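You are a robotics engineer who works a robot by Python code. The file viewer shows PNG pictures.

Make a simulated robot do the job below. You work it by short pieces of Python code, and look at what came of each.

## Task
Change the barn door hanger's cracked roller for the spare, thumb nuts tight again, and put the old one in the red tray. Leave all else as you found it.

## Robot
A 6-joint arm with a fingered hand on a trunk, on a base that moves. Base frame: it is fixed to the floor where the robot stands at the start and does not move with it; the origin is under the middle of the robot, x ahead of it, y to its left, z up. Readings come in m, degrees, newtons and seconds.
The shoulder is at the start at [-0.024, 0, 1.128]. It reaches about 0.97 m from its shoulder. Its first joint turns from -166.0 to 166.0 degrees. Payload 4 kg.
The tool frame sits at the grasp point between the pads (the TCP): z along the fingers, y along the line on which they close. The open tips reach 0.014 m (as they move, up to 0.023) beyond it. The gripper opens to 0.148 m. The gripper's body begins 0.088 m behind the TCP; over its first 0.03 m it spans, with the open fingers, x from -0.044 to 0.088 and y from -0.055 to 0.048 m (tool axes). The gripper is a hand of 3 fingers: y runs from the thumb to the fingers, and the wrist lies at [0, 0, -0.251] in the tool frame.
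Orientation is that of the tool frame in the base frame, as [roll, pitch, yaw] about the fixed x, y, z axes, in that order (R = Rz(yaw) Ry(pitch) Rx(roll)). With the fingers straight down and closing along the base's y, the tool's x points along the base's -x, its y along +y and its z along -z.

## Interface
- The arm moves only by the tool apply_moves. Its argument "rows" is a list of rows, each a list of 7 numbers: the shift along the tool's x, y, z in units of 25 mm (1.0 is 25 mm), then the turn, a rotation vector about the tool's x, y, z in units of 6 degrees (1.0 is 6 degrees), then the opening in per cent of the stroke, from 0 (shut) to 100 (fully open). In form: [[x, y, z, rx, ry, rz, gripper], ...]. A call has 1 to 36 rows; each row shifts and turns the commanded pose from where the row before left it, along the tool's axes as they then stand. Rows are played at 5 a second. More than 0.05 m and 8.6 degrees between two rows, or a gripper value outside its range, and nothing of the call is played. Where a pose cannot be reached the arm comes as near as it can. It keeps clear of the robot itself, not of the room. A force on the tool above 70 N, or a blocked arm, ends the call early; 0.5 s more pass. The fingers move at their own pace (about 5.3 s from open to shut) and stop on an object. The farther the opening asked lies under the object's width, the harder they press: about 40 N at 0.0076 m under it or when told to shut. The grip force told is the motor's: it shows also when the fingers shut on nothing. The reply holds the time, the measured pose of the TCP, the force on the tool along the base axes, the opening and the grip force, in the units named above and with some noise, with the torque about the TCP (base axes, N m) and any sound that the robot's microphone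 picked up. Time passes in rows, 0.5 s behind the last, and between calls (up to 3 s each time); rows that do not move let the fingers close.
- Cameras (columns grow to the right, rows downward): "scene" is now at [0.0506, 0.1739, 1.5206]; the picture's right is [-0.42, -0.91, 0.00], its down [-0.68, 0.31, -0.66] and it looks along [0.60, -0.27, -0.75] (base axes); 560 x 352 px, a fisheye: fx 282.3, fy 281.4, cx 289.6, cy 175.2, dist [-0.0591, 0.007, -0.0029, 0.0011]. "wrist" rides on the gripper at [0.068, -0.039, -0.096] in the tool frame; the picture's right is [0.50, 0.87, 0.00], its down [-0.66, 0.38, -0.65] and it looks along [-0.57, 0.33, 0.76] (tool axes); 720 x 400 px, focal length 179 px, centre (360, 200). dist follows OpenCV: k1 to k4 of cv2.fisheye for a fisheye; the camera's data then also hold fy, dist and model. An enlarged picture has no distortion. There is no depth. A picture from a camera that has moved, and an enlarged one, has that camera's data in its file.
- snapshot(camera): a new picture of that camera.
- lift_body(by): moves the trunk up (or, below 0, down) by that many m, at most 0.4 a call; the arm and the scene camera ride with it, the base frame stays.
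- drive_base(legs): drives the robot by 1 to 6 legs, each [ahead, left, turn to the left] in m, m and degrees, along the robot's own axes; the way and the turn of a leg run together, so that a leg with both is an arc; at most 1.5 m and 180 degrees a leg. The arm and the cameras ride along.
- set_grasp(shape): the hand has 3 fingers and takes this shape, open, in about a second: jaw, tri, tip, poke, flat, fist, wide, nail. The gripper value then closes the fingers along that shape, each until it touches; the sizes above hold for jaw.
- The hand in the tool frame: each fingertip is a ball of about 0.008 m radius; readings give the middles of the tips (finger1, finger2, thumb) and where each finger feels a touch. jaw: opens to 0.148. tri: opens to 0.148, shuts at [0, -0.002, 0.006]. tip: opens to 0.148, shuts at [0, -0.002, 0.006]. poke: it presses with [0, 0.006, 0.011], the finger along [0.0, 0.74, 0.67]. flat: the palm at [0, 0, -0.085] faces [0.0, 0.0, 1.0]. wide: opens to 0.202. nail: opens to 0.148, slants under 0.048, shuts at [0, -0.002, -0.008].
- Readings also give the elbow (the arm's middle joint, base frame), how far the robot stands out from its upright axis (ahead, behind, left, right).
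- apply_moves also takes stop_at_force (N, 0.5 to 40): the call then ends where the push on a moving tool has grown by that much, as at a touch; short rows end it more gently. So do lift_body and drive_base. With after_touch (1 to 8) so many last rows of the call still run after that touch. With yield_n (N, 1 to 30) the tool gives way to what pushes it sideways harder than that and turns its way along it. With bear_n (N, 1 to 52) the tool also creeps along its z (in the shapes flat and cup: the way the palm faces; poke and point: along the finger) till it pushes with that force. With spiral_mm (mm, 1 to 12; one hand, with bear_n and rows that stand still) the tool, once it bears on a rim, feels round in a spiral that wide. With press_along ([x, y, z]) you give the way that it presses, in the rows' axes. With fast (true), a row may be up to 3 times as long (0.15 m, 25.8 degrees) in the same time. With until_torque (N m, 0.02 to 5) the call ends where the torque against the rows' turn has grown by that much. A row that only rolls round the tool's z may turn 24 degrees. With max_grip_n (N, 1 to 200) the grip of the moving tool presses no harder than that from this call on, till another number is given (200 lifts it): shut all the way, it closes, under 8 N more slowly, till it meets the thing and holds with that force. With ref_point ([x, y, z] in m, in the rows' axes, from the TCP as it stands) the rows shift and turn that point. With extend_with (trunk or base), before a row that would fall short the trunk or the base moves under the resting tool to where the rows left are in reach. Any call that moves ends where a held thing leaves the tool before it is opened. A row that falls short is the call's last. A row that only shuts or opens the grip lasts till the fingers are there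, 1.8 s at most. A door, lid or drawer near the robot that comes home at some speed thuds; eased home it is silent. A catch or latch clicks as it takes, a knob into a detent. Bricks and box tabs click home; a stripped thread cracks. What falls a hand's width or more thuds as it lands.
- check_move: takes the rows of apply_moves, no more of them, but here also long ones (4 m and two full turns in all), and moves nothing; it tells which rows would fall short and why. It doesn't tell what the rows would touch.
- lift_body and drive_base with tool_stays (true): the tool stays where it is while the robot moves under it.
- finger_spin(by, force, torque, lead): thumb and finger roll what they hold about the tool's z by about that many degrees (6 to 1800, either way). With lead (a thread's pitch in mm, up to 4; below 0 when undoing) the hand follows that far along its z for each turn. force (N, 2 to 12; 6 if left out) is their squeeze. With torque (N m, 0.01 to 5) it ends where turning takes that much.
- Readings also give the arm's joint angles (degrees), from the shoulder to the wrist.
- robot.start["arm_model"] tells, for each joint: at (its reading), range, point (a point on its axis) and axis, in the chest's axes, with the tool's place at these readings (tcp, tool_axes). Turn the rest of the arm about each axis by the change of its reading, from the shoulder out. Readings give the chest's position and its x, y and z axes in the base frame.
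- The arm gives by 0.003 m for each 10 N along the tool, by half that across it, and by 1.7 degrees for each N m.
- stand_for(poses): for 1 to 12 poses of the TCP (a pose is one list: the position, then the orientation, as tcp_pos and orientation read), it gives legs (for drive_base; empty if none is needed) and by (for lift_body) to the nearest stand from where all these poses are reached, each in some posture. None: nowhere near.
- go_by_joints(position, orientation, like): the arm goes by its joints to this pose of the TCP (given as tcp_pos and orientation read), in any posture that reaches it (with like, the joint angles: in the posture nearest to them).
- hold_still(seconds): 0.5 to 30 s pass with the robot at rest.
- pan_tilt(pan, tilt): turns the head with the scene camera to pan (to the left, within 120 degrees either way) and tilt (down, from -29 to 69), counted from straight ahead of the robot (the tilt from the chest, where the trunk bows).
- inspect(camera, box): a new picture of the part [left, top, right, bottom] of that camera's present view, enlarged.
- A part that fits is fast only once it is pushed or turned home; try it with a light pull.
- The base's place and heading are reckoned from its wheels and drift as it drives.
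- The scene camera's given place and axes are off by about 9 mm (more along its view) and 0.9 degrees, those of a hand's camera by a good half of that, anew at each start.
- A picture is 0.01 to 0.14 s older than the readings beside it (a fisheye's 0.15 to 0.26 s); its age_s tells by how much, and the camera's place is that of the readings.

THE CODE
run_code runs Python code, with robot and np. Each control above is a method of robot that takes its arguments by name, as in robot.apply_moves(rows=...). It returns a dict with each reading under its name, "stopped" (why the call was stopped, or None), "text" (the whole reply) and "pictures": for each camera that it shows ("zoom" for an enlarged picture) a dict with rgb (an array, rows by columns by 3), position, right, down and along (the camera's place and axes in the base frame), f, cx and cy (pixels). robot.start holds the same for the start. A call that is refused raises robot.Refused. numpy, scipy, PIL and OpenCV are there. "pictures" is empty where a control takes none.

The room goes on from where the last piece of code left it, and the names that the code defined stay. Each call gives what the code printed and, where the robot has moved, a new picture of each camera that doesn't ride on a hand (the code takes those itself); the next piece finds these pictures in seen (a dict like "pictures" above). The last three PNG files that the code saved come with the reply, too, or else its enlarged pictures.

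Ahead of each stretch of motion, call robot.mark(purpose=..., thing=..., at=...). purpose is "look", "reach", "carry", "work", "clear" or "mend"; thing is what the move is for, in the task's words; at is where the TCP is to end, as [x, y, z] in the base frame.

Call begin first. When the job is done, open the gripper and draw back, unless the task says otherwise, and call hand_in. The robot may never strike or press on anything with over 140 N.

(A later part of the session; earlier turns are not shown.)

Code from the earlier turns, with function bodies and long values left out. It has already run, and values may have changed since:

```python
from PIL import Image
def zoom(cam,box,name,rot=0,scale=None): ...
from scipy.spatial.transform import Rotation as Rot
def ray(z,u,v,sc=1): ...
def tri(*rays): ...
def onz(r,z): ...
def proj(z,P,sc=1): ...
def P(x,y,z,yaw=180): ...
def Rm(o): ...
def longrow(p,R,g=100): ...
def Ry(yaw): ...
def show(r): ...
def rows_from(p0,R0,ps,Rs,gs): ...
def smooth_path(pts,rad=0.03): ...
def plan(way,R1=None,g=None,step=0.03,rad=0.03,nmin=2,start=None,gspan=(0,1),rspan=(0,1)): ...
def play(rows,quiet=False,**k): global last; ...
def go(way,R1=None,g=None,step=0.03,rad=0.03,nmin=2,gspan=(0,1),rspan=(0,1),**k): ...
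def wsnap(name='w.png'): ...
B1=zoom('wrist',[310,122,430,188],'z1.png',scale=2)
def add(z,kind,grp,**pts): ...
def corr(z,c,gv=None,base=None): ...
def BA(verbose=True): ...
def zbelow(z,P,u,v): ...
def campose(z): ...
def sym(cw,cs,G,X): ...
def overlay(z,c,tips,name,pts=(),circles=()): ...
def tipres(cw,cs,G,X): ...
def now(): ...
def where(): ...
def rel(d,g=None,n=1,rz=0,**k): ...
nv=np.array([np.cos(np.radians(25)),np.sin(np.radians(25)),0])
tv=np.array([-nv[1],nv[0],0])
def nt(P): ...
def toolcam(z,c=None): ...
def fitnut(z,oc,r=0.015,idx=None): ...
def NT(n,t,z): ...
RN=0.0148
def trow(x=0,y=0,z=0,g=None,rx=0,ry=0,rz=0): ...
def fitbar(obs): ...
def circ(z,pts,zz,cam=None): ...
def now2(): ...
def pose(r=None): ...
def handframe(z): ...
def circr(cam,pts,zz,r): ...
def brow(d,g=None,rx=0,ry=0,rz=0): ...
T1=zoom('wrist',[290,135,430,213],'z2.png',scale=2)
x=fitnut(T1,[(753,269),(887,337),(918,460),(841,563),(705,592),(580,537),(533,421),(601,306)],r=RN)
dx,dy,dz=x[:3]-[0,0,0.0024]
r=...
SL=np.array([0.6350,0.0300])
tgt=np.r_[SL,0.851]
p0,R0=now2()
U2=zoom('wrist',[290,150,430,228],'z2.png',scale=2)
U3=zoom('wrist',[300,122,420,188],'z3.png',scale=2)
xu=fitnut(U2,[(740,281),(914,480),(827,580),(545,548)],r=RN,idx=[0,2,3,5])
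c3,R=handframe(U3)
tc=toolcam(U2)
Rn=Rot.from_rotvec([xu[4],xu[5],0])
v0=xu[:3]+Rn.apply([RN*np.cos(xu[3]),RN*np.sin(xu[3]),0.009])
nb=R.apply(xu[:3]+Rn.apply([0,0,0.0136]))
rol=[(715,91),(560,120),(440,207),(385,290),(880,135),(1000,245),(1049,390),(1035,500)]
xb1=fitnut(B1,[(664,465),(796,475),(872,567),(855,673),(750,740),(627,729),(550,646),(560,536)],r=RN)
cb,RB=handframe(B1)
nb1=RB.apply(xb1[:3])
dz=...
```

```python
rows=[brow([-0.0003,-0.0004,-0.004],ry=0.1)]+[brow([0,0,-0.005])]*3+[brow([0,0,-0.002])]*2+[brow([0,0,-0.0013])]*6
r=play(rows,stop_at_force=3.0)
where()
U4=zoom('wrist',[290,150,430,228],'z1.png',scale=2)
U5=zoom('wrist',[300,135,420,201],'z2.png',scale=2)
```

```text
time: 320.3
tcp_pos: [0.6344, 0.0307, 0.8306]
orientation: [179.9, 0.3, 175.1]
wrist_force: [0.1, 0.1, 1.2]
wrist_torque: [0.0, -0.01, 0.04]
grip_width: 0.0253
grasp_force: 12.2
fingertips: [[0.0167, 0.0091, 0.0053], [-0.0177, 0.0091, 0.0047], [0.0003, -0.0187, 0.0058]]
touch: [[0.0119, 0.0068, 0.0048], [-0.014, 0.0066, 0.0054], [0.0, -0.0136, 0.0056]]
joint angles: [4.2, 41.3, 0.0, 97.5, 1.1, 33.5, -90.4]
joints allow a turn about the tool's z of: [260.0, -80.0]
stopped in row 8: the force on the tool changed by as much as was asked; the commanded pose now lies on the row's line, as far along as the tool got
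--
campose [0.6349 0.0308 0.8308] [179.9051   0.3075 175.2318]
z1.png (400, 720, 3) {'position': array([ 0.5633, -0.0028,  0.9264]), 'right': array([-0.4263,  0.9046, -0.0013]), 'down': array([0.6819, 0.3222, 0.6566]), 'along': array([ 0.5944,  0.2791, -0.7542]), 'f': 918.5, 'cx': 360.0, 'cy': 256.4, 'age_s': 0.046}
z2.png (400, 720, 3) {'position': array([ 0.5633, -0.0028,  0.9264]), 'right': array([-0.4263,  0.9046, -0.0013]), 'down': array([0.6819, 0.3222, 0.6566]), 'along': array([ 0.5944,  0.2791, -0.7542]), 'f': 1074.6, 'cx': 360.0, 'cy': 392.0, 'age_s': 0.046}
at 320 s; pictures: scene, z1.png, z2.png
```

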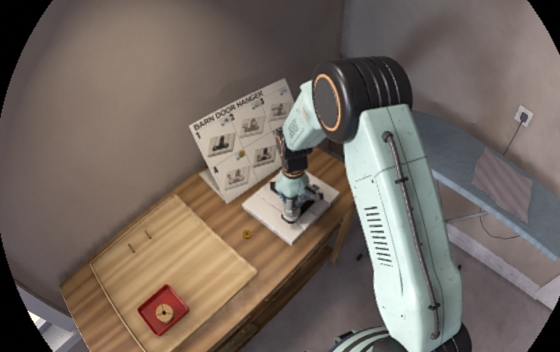

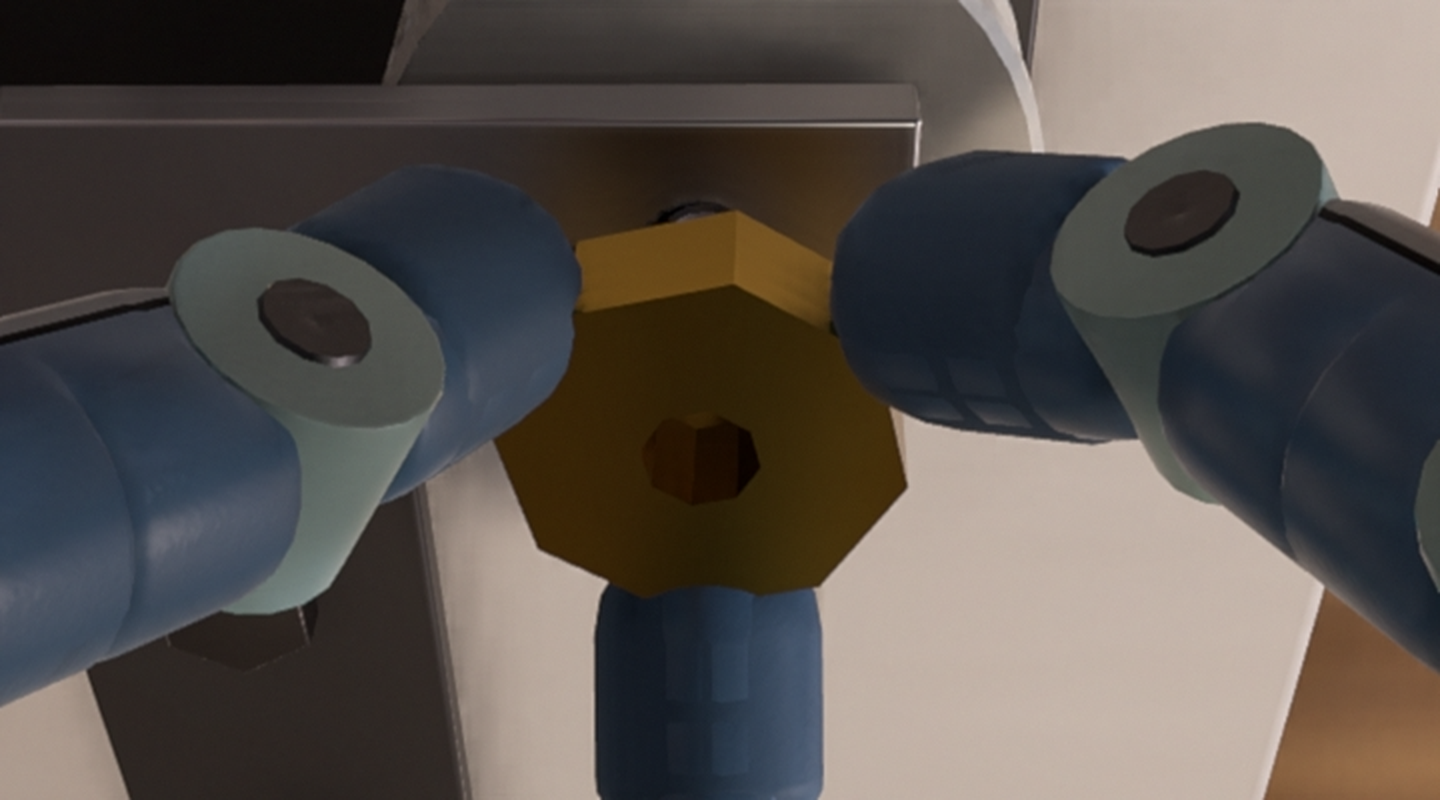

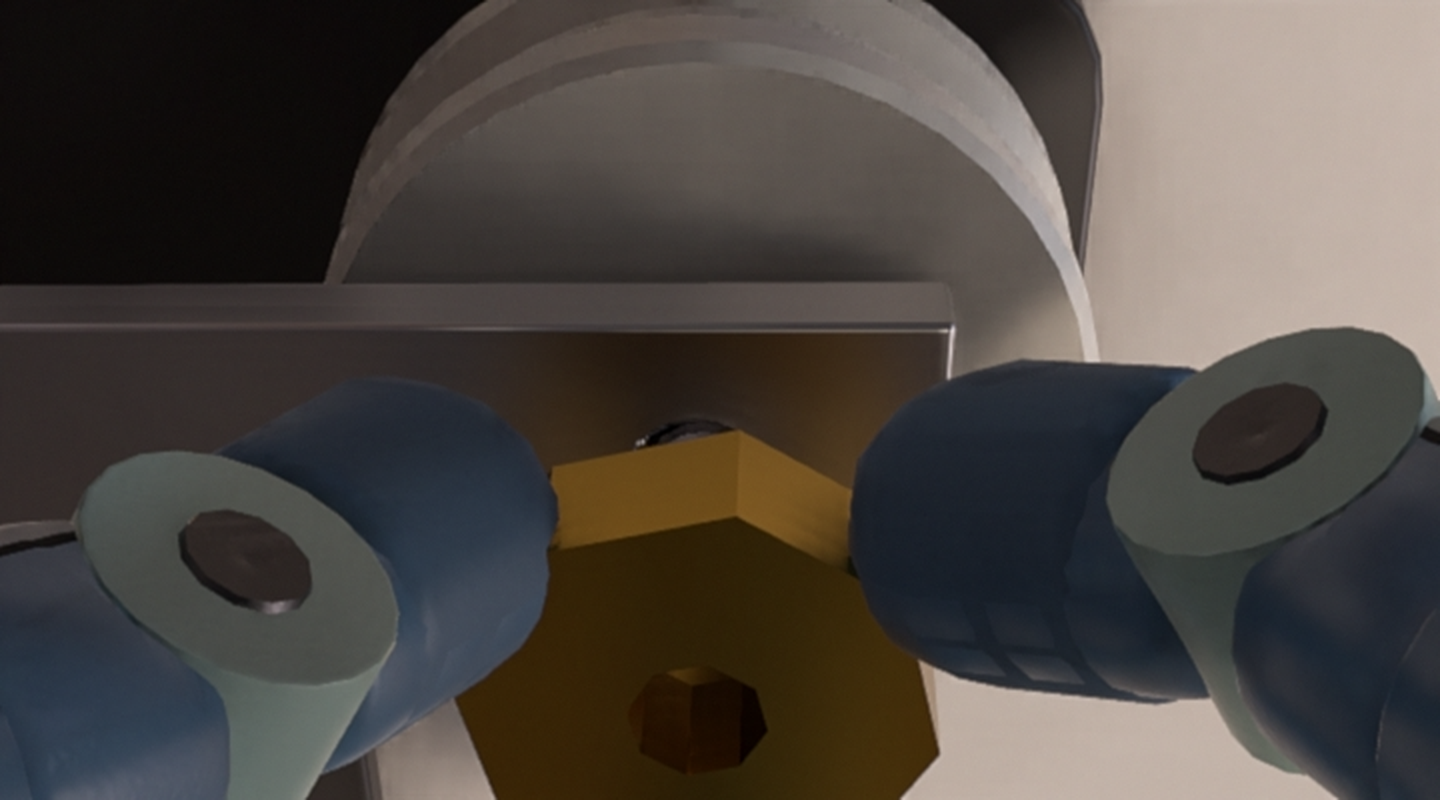

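```python
xu2=fitnut(U4,[(734,284),(907,486),(819,586),(537,547)],r=RN,idx=[0,2,3,5])
c5_,R=handframe(U5)
rol2=[(710,62),(540,97),(420,175),(345,278),(880,103),(1010,200),(1080,320)]
for zz in (-0.034,-0.035,-0.036): print(zz,circ(None,rol2,zz,c5_))
for zz in (-0.055,-0.056):
    a=onz(ray(c3,927,331,2),zz+0.0068);s_=onz(ray(c3,704,540,2),zz+0.016)
    for dz in (0.0203,0.0208,0.0213):
        b=onz(ray(c5_,953,328,2),zz+0.0068+dz);st=s_+b-a;print(zz,dz,'stud',st,round(st@nv,4),round(st@tv,4))
for x_ in (xu,xu2):
    nb=R.apply(x_[:3]+Rot.from_rotvec([x_[4],x_[5],0]).apply([0,0,0.015]));print('nut bottom',nb,round(nb@nv,4),round(nb@tv,4))
SU=zoom('scene',[272,190,312,230],'z1.png',scale=2)
U6=zoom('wrist',[180,60,540,260],'z2.png',scale=2)
```

```text
nut top in tool [-0.0013  0.0003  0.0028] ang 24.5 tilt [-1.3442  0.9904] rms 0.5
-0.034 (array([0.001 , 0.0004]), np.float64(0.027), np.float64(0.00011))
-0.035 (array([0.0016, 0.0007]), np.float64(0.0272), np.float64(0.00011))
-0.036 (array([0.0021, 0.0009]), np.float64(0.0274), np.float64(0.00011))
-0.055 0.0203 stud [ 0.0006  0.0004 -0.0187] 0.0007 0.0001
-0.055 0.0208 stud [ 0.0004  0.0002 -0.0182] 0.0004 0.0
-0.055 0.0213 stud [ 0.0002  0.0001 -0.0177] 0.0002 -0.0
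-0.056 0.0203 stud [ 0.0012  0.0007 -0.0197] 0.0014 0.0001
-0.056 0.0208 stud [ 0.001   0.0005 -0.0192] 0.0011 0.0001
-0.056 0.0213 stud [ 0.0008  0.0004 -0.0187] 0.0008 -0.0
nut bottom [ 0.0011  0.0007 -0.0181] 0.0013 0.0002
nut bottom [ 0.0012  0.0006 -0.0178] 0.0013 -0.0
z1.png (560, 560, 3) {'position': array([0.1795, 0.244 , 1.5206]), 'right': array([-0.4182, -0.9084,  0.    ]), 'down': array([-0.6844,  0.3151, -0.6576]), 'along': array([ 0.5973, -0.2749, -0.7534]), 'f': 2089.1, 'cx': 261.5, 'cy': 17.6, 'age_s': 0.227}
z2.png (400, 720, 3) {'position': array([ 0.5633, -0.0028,  0.9264]), 'right': array([-0.4263,  0.9046, -0.0013]), 'down': array([0.6819, 0.3222, 0.6566]), 'along': array([ 0.5944,  0.2791, -0.7542]), 'f': 358.2, 'cx': 360.0, 'cy': 280.0, 'age_s': 0.046}
at 320 s; pictures: z1.png, z2.png
```

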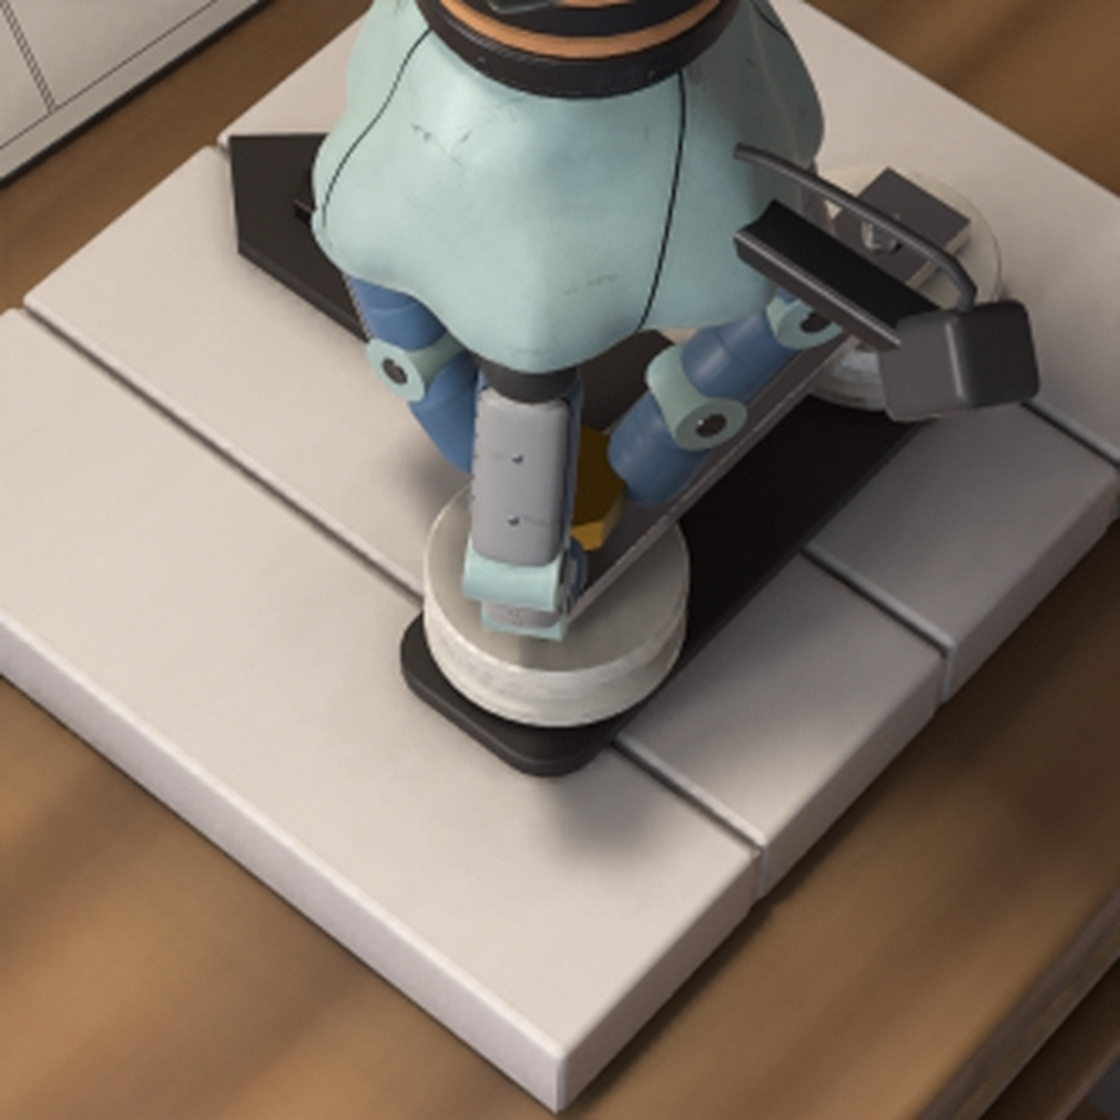

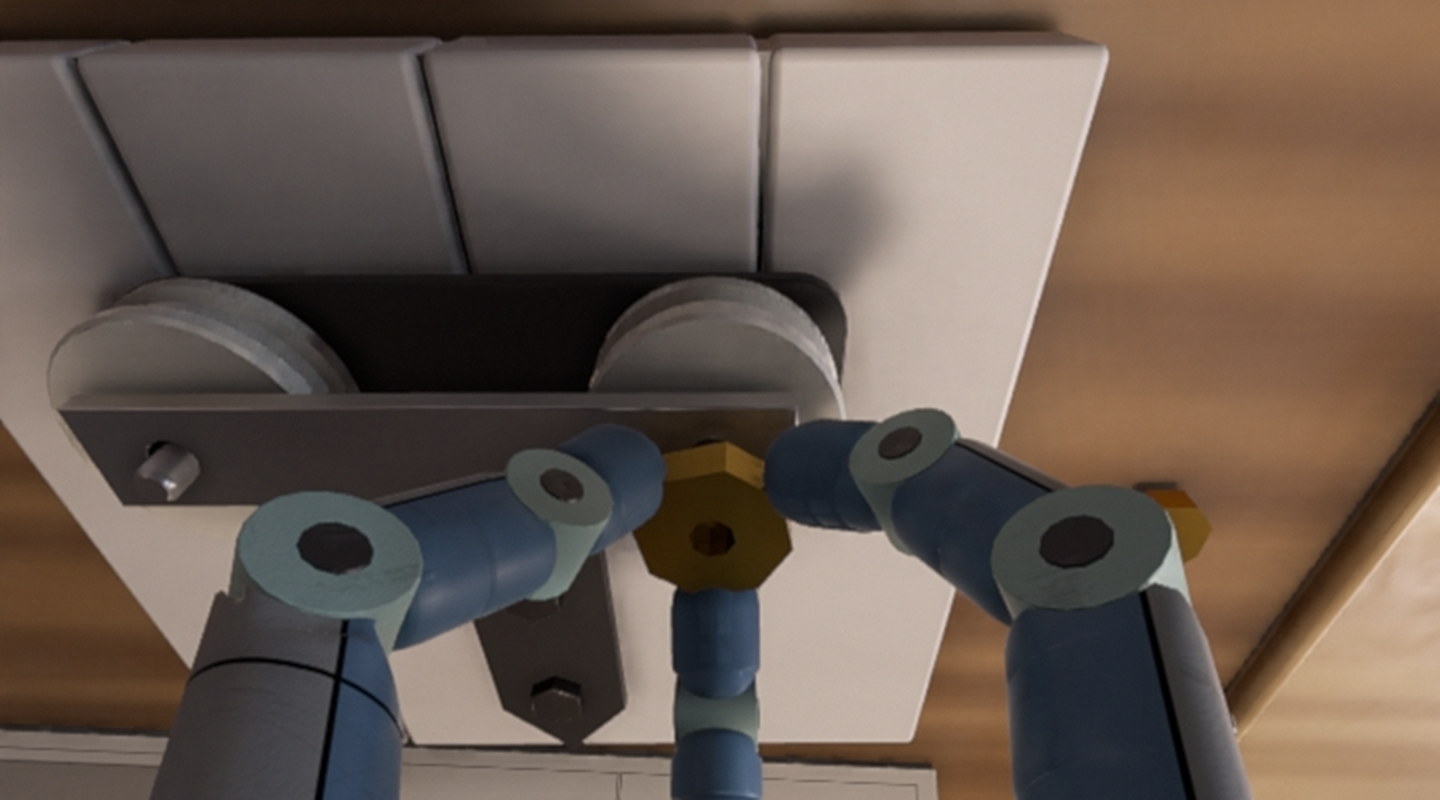

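```python
rows=[brow(-0.0009*nv+[0,0,0.0006]),brow([0,0,-0.0006])]+[brow([0,0,-0.001])]*8
r=play(rows,stop_at_force=3.0)
where()
U7=zoom('wrist',[290,150,430,228],'z1.png',scale=2)
U8=zoom('wrist',[300,135,420,201],'z2.png',scale=2)
```

```text
time: 322.6
tcp_pos: [0.6335, 0.0297, 0.826]
orientation: [-180.0, 0.3, 175.1]
wrist_force: [-1.1, 0.9, 0.6]
wrist_torque: [-0.04, 0.01, -0.01]
grip_width: 0.0253
grasp_force: 12.2
fingertips: [[0.0167, 0.0091, 0.0053], [-0.0177, 0.0091, 0.0047], [-0.0007, -0.0179, 0.0058]]
touch: [[0.0133, 0.0065, 0.0051], [-0.0141, 0.0074, 0.0047], [0.0002, -0.0127, 0.0057]]
joint angles: [4.3, 41.6, 0.0, 97.8, 1.1, 33.0, -90.4]
joints allow a turn about the tool's z of: [260.0, -80.0]
stopped in row 9: the force on the tool changed by as much as was asked; the commanded pose now lies on the row's line, as far along as the tool got
--
campose [0.634  0.0312 0.8261] [179.8664   0.3838 175.2258]
z1.png (400, 720, 3) {'position': array([ 0.5623, -0.0025,  0.9216]), 'right': array([-0.4262,  0.9046, -0.0013]), 'down': array([0.681 , 0.3218, 0.6577]), 'along': array([ 0.5955,  0.2794, -0.7532]), 'f': 918.5, 'cx': 360.0, 'cy': 256.4, 'age_s': 0.015}
z2.png (400, 720, 3) {'position': array([ 0.5623, -0.0025,  0.9216]), 'right': array([-0.4262,  0.9046, -0.0013]), 'down': array([0.681 , 0.3218, 0.6577]), 'along': array([ 0.5955,  0.2794, -0.7532]), 'f': 1074.6, 'cx': 360.0, 'cy': 392.0, 'age_s': 0.015}
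at 323 s; pictures: scene, z1.png, z2.png
```

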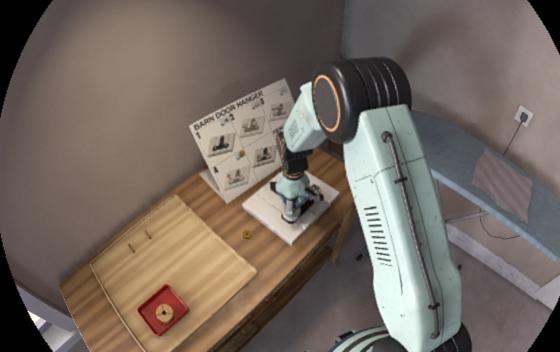

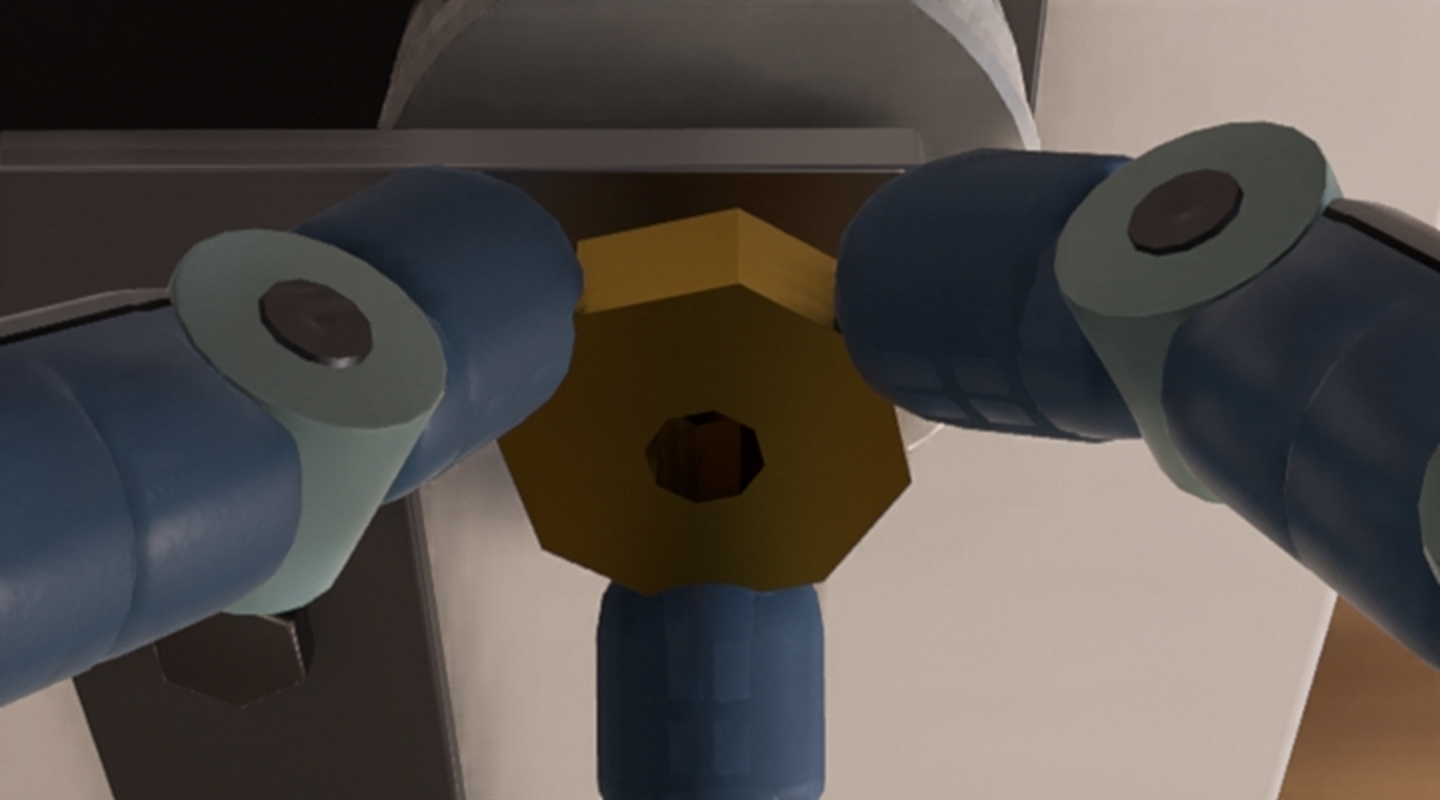

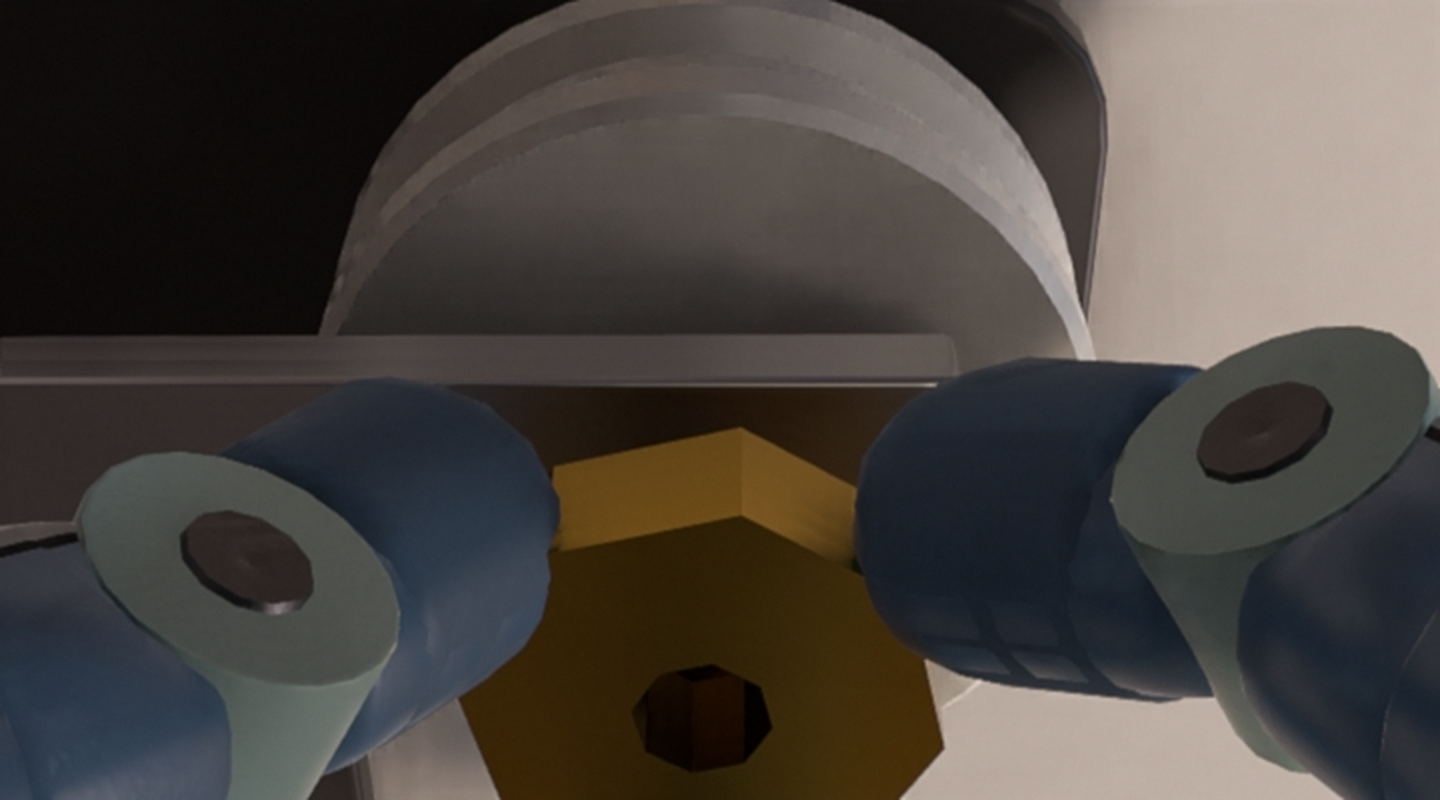

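```python
robot.mark(purpose='work',thing='left thumb nut',at=[0.634,0.0305,0.820])
r=play([trow(rz=10,g=0)]+[trow(rz=20,g=0)]*11+[trow(rz=10,g=0)],bear_n=3,until_torque=0.25)
where()
V1=zoom('wrist',[290,150,430,228],'z1.png',scale=2)
SV=zoom('scene',[272,190,312,230],'z2.png',scale=2)
```

```text
time: 325.6
tcp_pos: [0.6352, 0.0297, 0.8255]
orientation: [-179.8, -0.1, -65.0]
wrist_force: [0.0, -1.2, 0.7]
wrist_torque: [0.01, -0.01, 0.03]
grip_width: 0.0253
grasp_force: 12.1
fingertips: [[0.0167, 0.0091, 0.0053], [-0.0177, 0.0091, 0.0047], [0.0004, -0.0191, 0.0064]]
touch: [[0.0135, 0.0065, 0.0052], [-0.0141, 0.0059, 0.0055], [-0.0003, -0.0136, 0.0062]]
joint angles: [4.3, 41.9, 0.0, 97.3, 1.1, 33.3, 149.8]
joints allow a turn about the tool's z of: [20.0, -320.0]
--
campose [0.6345 0.0305 0.8245] [-179.9008    0.0919  -65.0399]
z1.png (400, 720, 3) {'position': array([ 0.6987, -0.0148,  0.9205]), 'right': array([-0.5741, -0.8188, -0.0023]), 'down': array([-0.621 ,  0.4337,  0.6529]), 'along': array([-0.5335,  0.3763, -0.7574]), 'f': 918.5, 'cx': 360.0, 'cy': 256.4, 'age_s': 0.015}
z2.png (560, 560, 3) {'position': array([0.1797, 0.244 , 1.5205]), 'right': array([-0.4182, -0.9083,  0.    ]), 'down': array([-0.6844,  0.3151, -0.6575]), 'along': array([ 0.5972, -0.275 , -0.7535]), 'f': 2089.1, 'cx': 261.5, 'cy': 17.6, 'age_s': 0.23}
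at 326 s; pictures: scene, z1.png, z2.png
```

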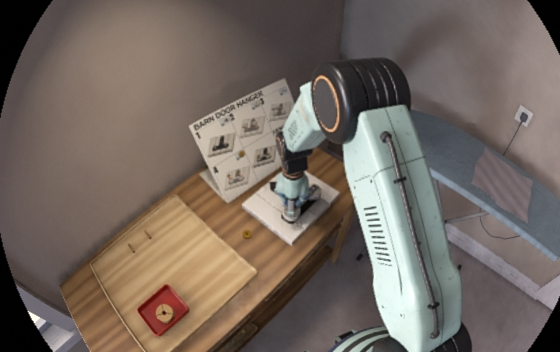

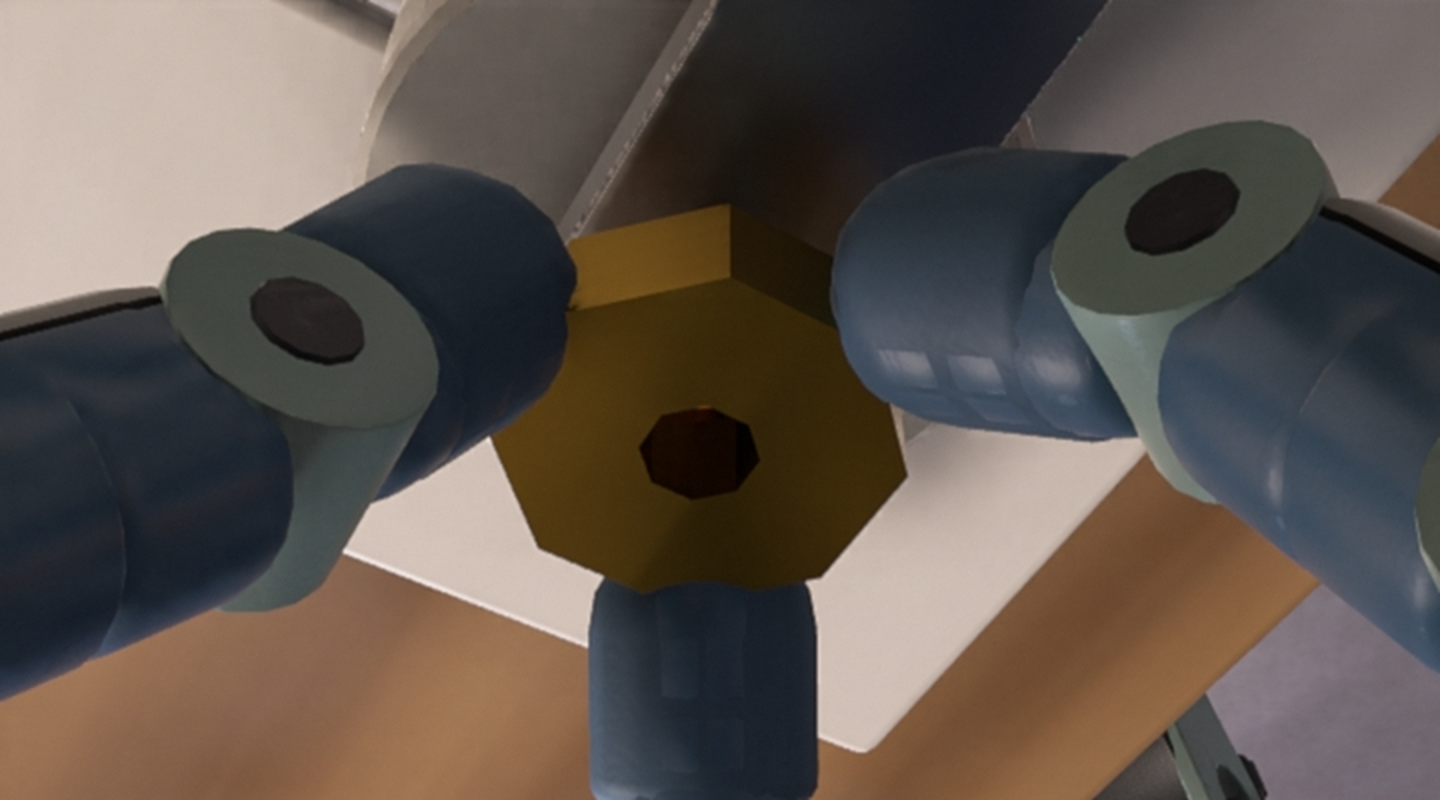

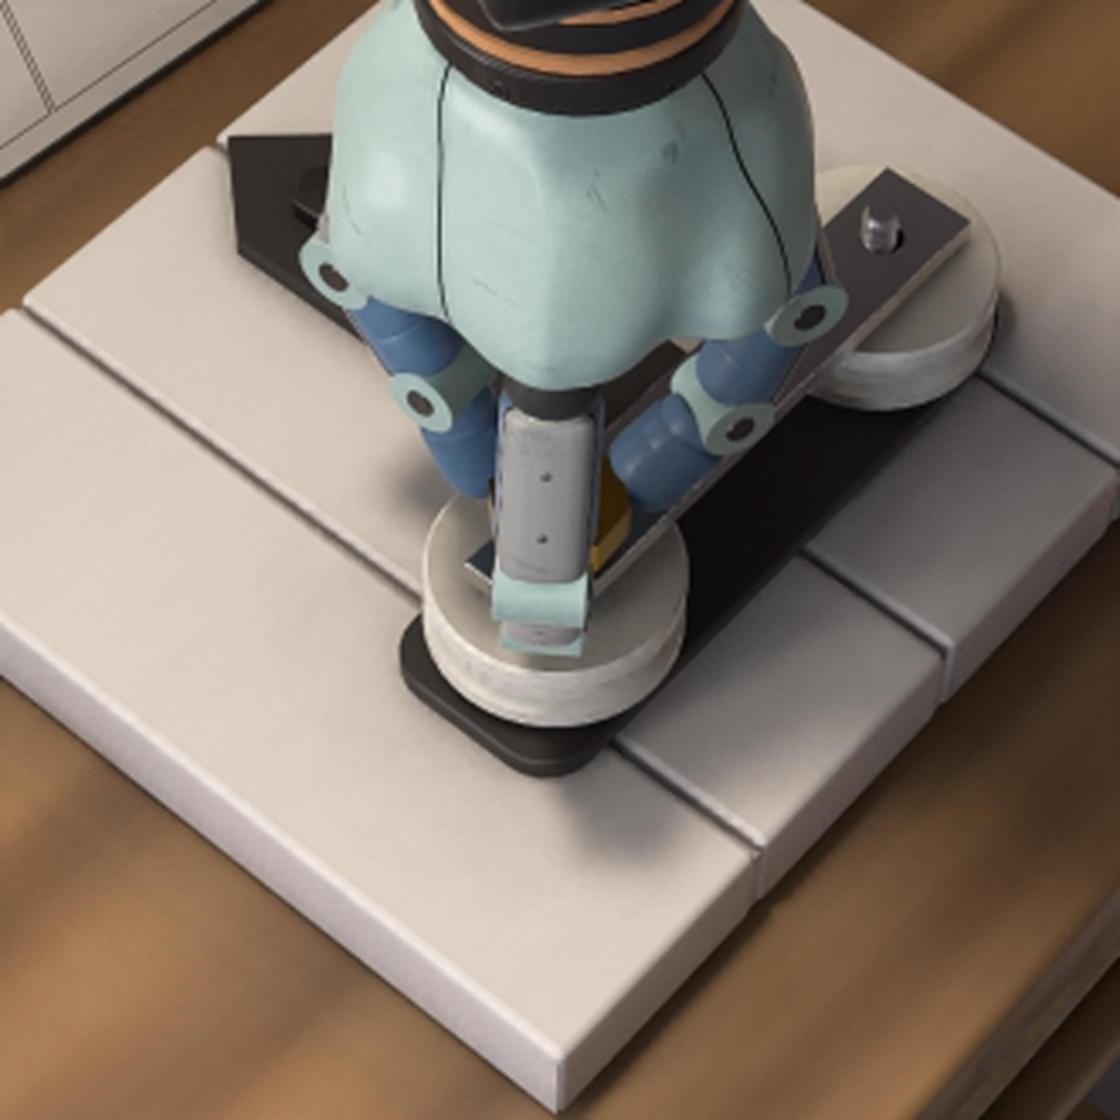

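```python
def brief(r): print(r['time'],r['tcp_pos'],r['orientation'],'F',r['wrist_force'],'T',r['wrist_torque'],'w',r['grip_width'],r['grasp_force'],'j7',r['joint angles'][6],r['stopped'],[l for l in r['text'].split('\n') if 'sound' in l or 'heard' in l])
PROF=[9,18]+[24]*11+[16,8]   # 315 degrees
def regrip(back=PROF,grip=12):
    play([trow(g=27)],quiet=True)
    r=play([trow(rz=-a,g=27) for a in back],quiet=True);brief(r)
    if r['stopped']: return r,None
    z=robot.inspect(camera='wrist',box=[290,150,430,228])['pictures']['zoom']
    r=play([trow(g=0)],quiet=True,max_grip_n=grip);brief(r)
    return r,z
def stroke(prof=PROF,tq=0.25):
    r=play([trow(z=0.00125*a/360,rz=a,g=0) for a in prof],quiet=True,until_torque=tq);brief(r);return r
def save(z,name):
    im=Image.fromarray(z['rgb']);im.resize((im.width*2,im.height*2),Image.LANCZOS).save(name)
print(sum(PROF))
r,z=regrip();save(z,'z1.png')
if not r['stopped']:
    r=stroke()
V2=zoom('wrist',[290,150,430,228],'z2.png',scale=2)
```

```text
315
329.9 [0.6358, 0.0311, 0.8245] [179.9, -0.1, -109.8] F [0.1, -0.1, -0.3] T [-0.01, -0.02, 0.01] w 0.04 0.1 j7 -165.3 None []
331.6 [0.6343, 0.0295, 0.824] [179.9, 0.0, -110.0] F [-2.3, 1.4, -0.4] T [0.0, -0.01, 0.01] w 0.0254 12.1 j7 -165.1 None []
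335.1 [0.6336, 0.0294, 0.8224] [-179.8, -0.3, -64.8] F [-2.3, 0.7, -0.2] T [0.03, 0.01, 0.0] w 0.0245 12.0 j7 149.9 None []
z2.png (400, 720, 3) {'position': array([ 0.6964, -0.0145,  0.92  ]), 'right': array([-0.5709, -0.821 , -0.0006]), 'down': array([-0.6235,  0.4331,  0.651 ]), 'along': array([-0.5342,  0.372 , -0.7591]), 'f': 918.5, 'cx': 360.0, 'cy': 256.4, 'age_s': 0.027}
at 335 s; pictures: scene, z1.png, z2.png
```

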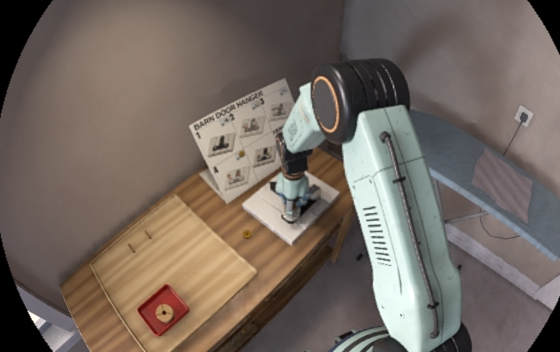

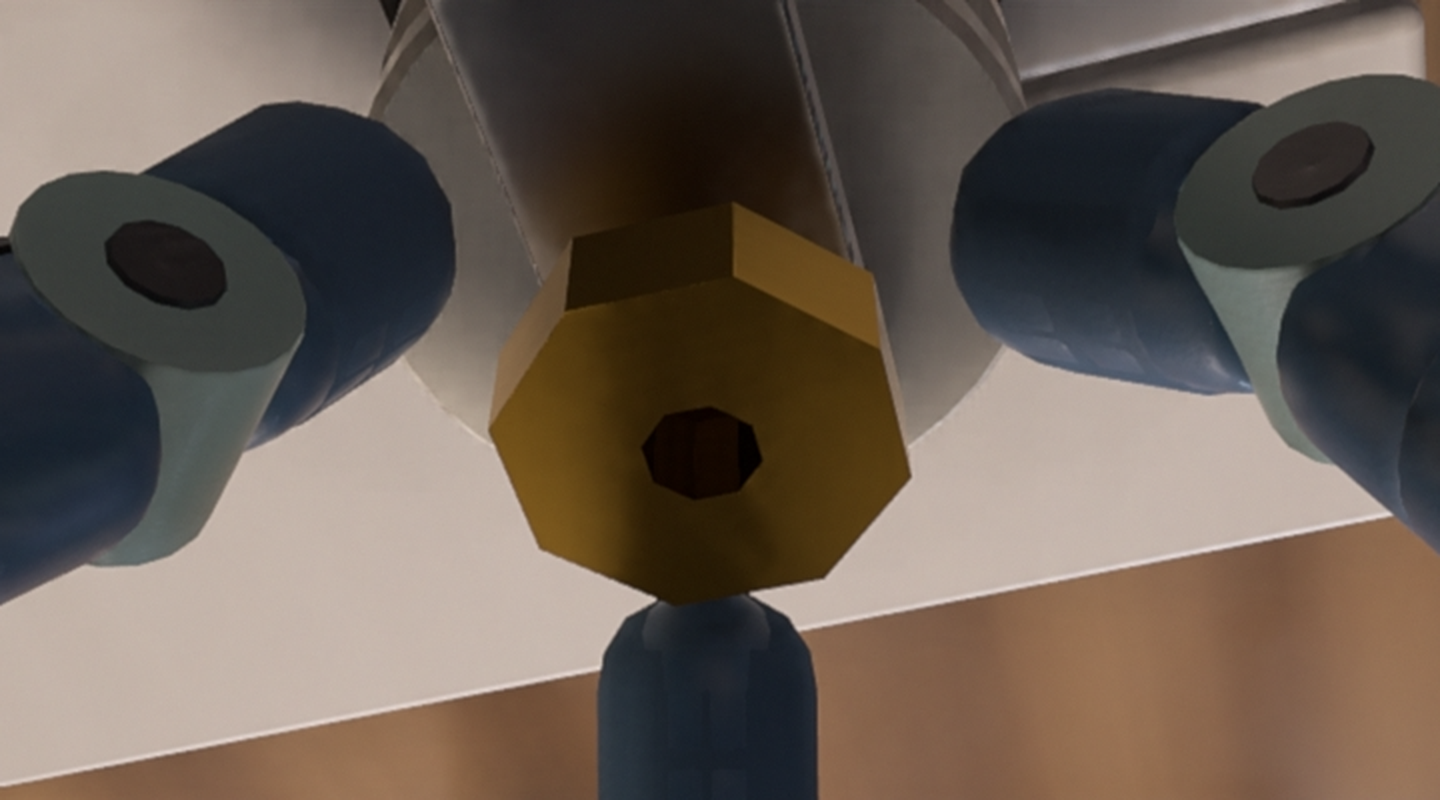

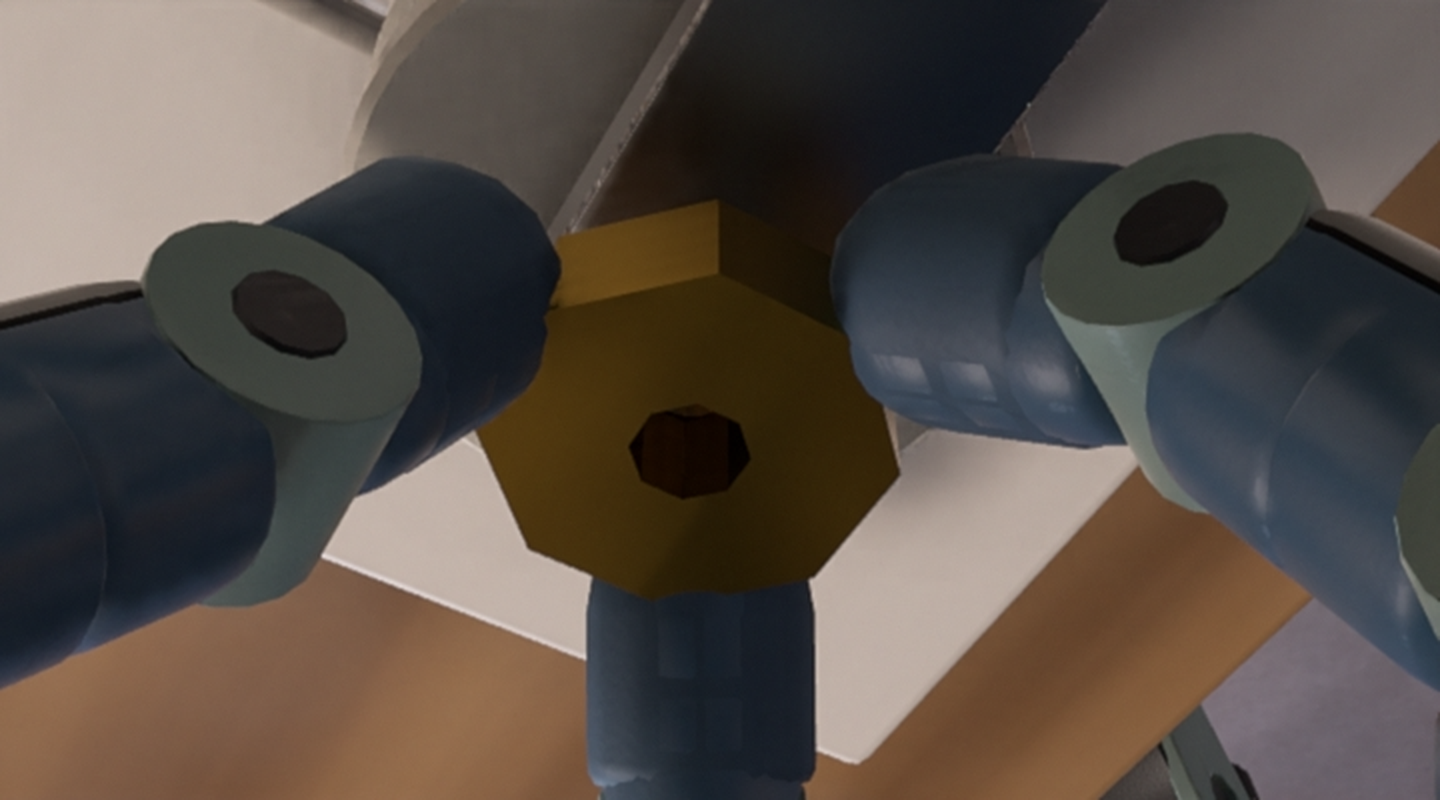

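```python
def regrip(back=PROF,grip=12,shift=(0,0,0)):
    play([trow(g=27)],quiet=True)
    rows=[trow(rz=-a,g=27) for a in back];rows[0]=brow(shift,g=27,rz=-back[0])
    r=play(rows,quiet=True);brief(r)
    if r['stopped']: return r,None
    z=robot.inspect(camera='wrist',box=[290,150,430,228])['pictures']['zoom']
    r=play([trow(g=0)],quiet=True,max_grip_n=grip);brief(r)
    return r,z
for i,sh in enumerate([(-0.0006,0.0003,0),(0,0,0)]):
    r,z=regrip(shift=sh)
    if r['stopped']: break
    r=stroke()
    V3=zoom('wrist',[290,150,430,228],f'z{i+1}.png',scale=2)
    if r['stopped']: break
```

```text
340.2 [0.6334, 0.0304, 0.8216] [-179.9, 0.0, -109.8] F [1.0, 0.4, -0.3] T [-0.02, -0.01, 0.02] w 0.0403 0.0 j7 -165.1 None []
341.6 [0.6334, 0.0301, 0.8221] [-179.9, 0.0, -109.8] F [-1.0, 1.6, 0.9] T [-0.01, -0.02, -0.01] w 0.0252 12.1 j7 -165.1 None []
345.0 [0.6335, 0.0296, 0.8205] [180.0, 0.0, -64.9] F [0.2, 0.1, -0.2] T [0.01, -0.01, 0.04] w 0.0245 12.5 j7 149.8 None []
z1.png (400, 720, 3) {'position': array([ 0.697 , -0.0144,  0.9163]), 'right': array([-0.5723, -0.8201, -0.0003]), 'down': array([-0.6209,  0.433 ,  0.6535]), 'along': array([-0.5357,  0.3742, -0.757 ]), 'f': 918.5, 'cx': 360.0, 'cy': 256.4, 'age_s': 0.026}
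349.3 [0.6335, 0.0304, 0.8227] [-179.9, 0.1, -109.9] F [-0.4, 0.2, -0.3] T [-0.01, 0.03, 0.01] w 0.0407 0.0 j7 -165.3 None []
350.8 [0.6335, 0.0306, 0.8225] [-179.9, 0.1, -109.9] F [-0.4, 1.3, 0.1] T [0.04, 0.0, 0.0] w 0.0242 8.4 j7 -165.3 None []
354.2 [0.6341, 0.0299, 0.8209] [180.0, 0.2, -65.1] F [-0.4, -0.6, 0.3] T [0.01, 0.0, -0.01] w 0.0244 8.8 j7 150.0 None []
z2.png (400, 720, 3) {'position': array([ 0.6967, -0.0151,  0.9154]), 'right': array([-0.5749, -0.8182,  0.0019]), 'down': array([-0.6165,  0.4347,  0.6565]), 'along': array([-0.538 ,  0.3762, -0.7544]), 'f': 918.5, 'cx': 360.0, 'cy': 256.4, 'age_s': 0.041}
at 354 s; pictures: scene, z1.png, z2.png
```

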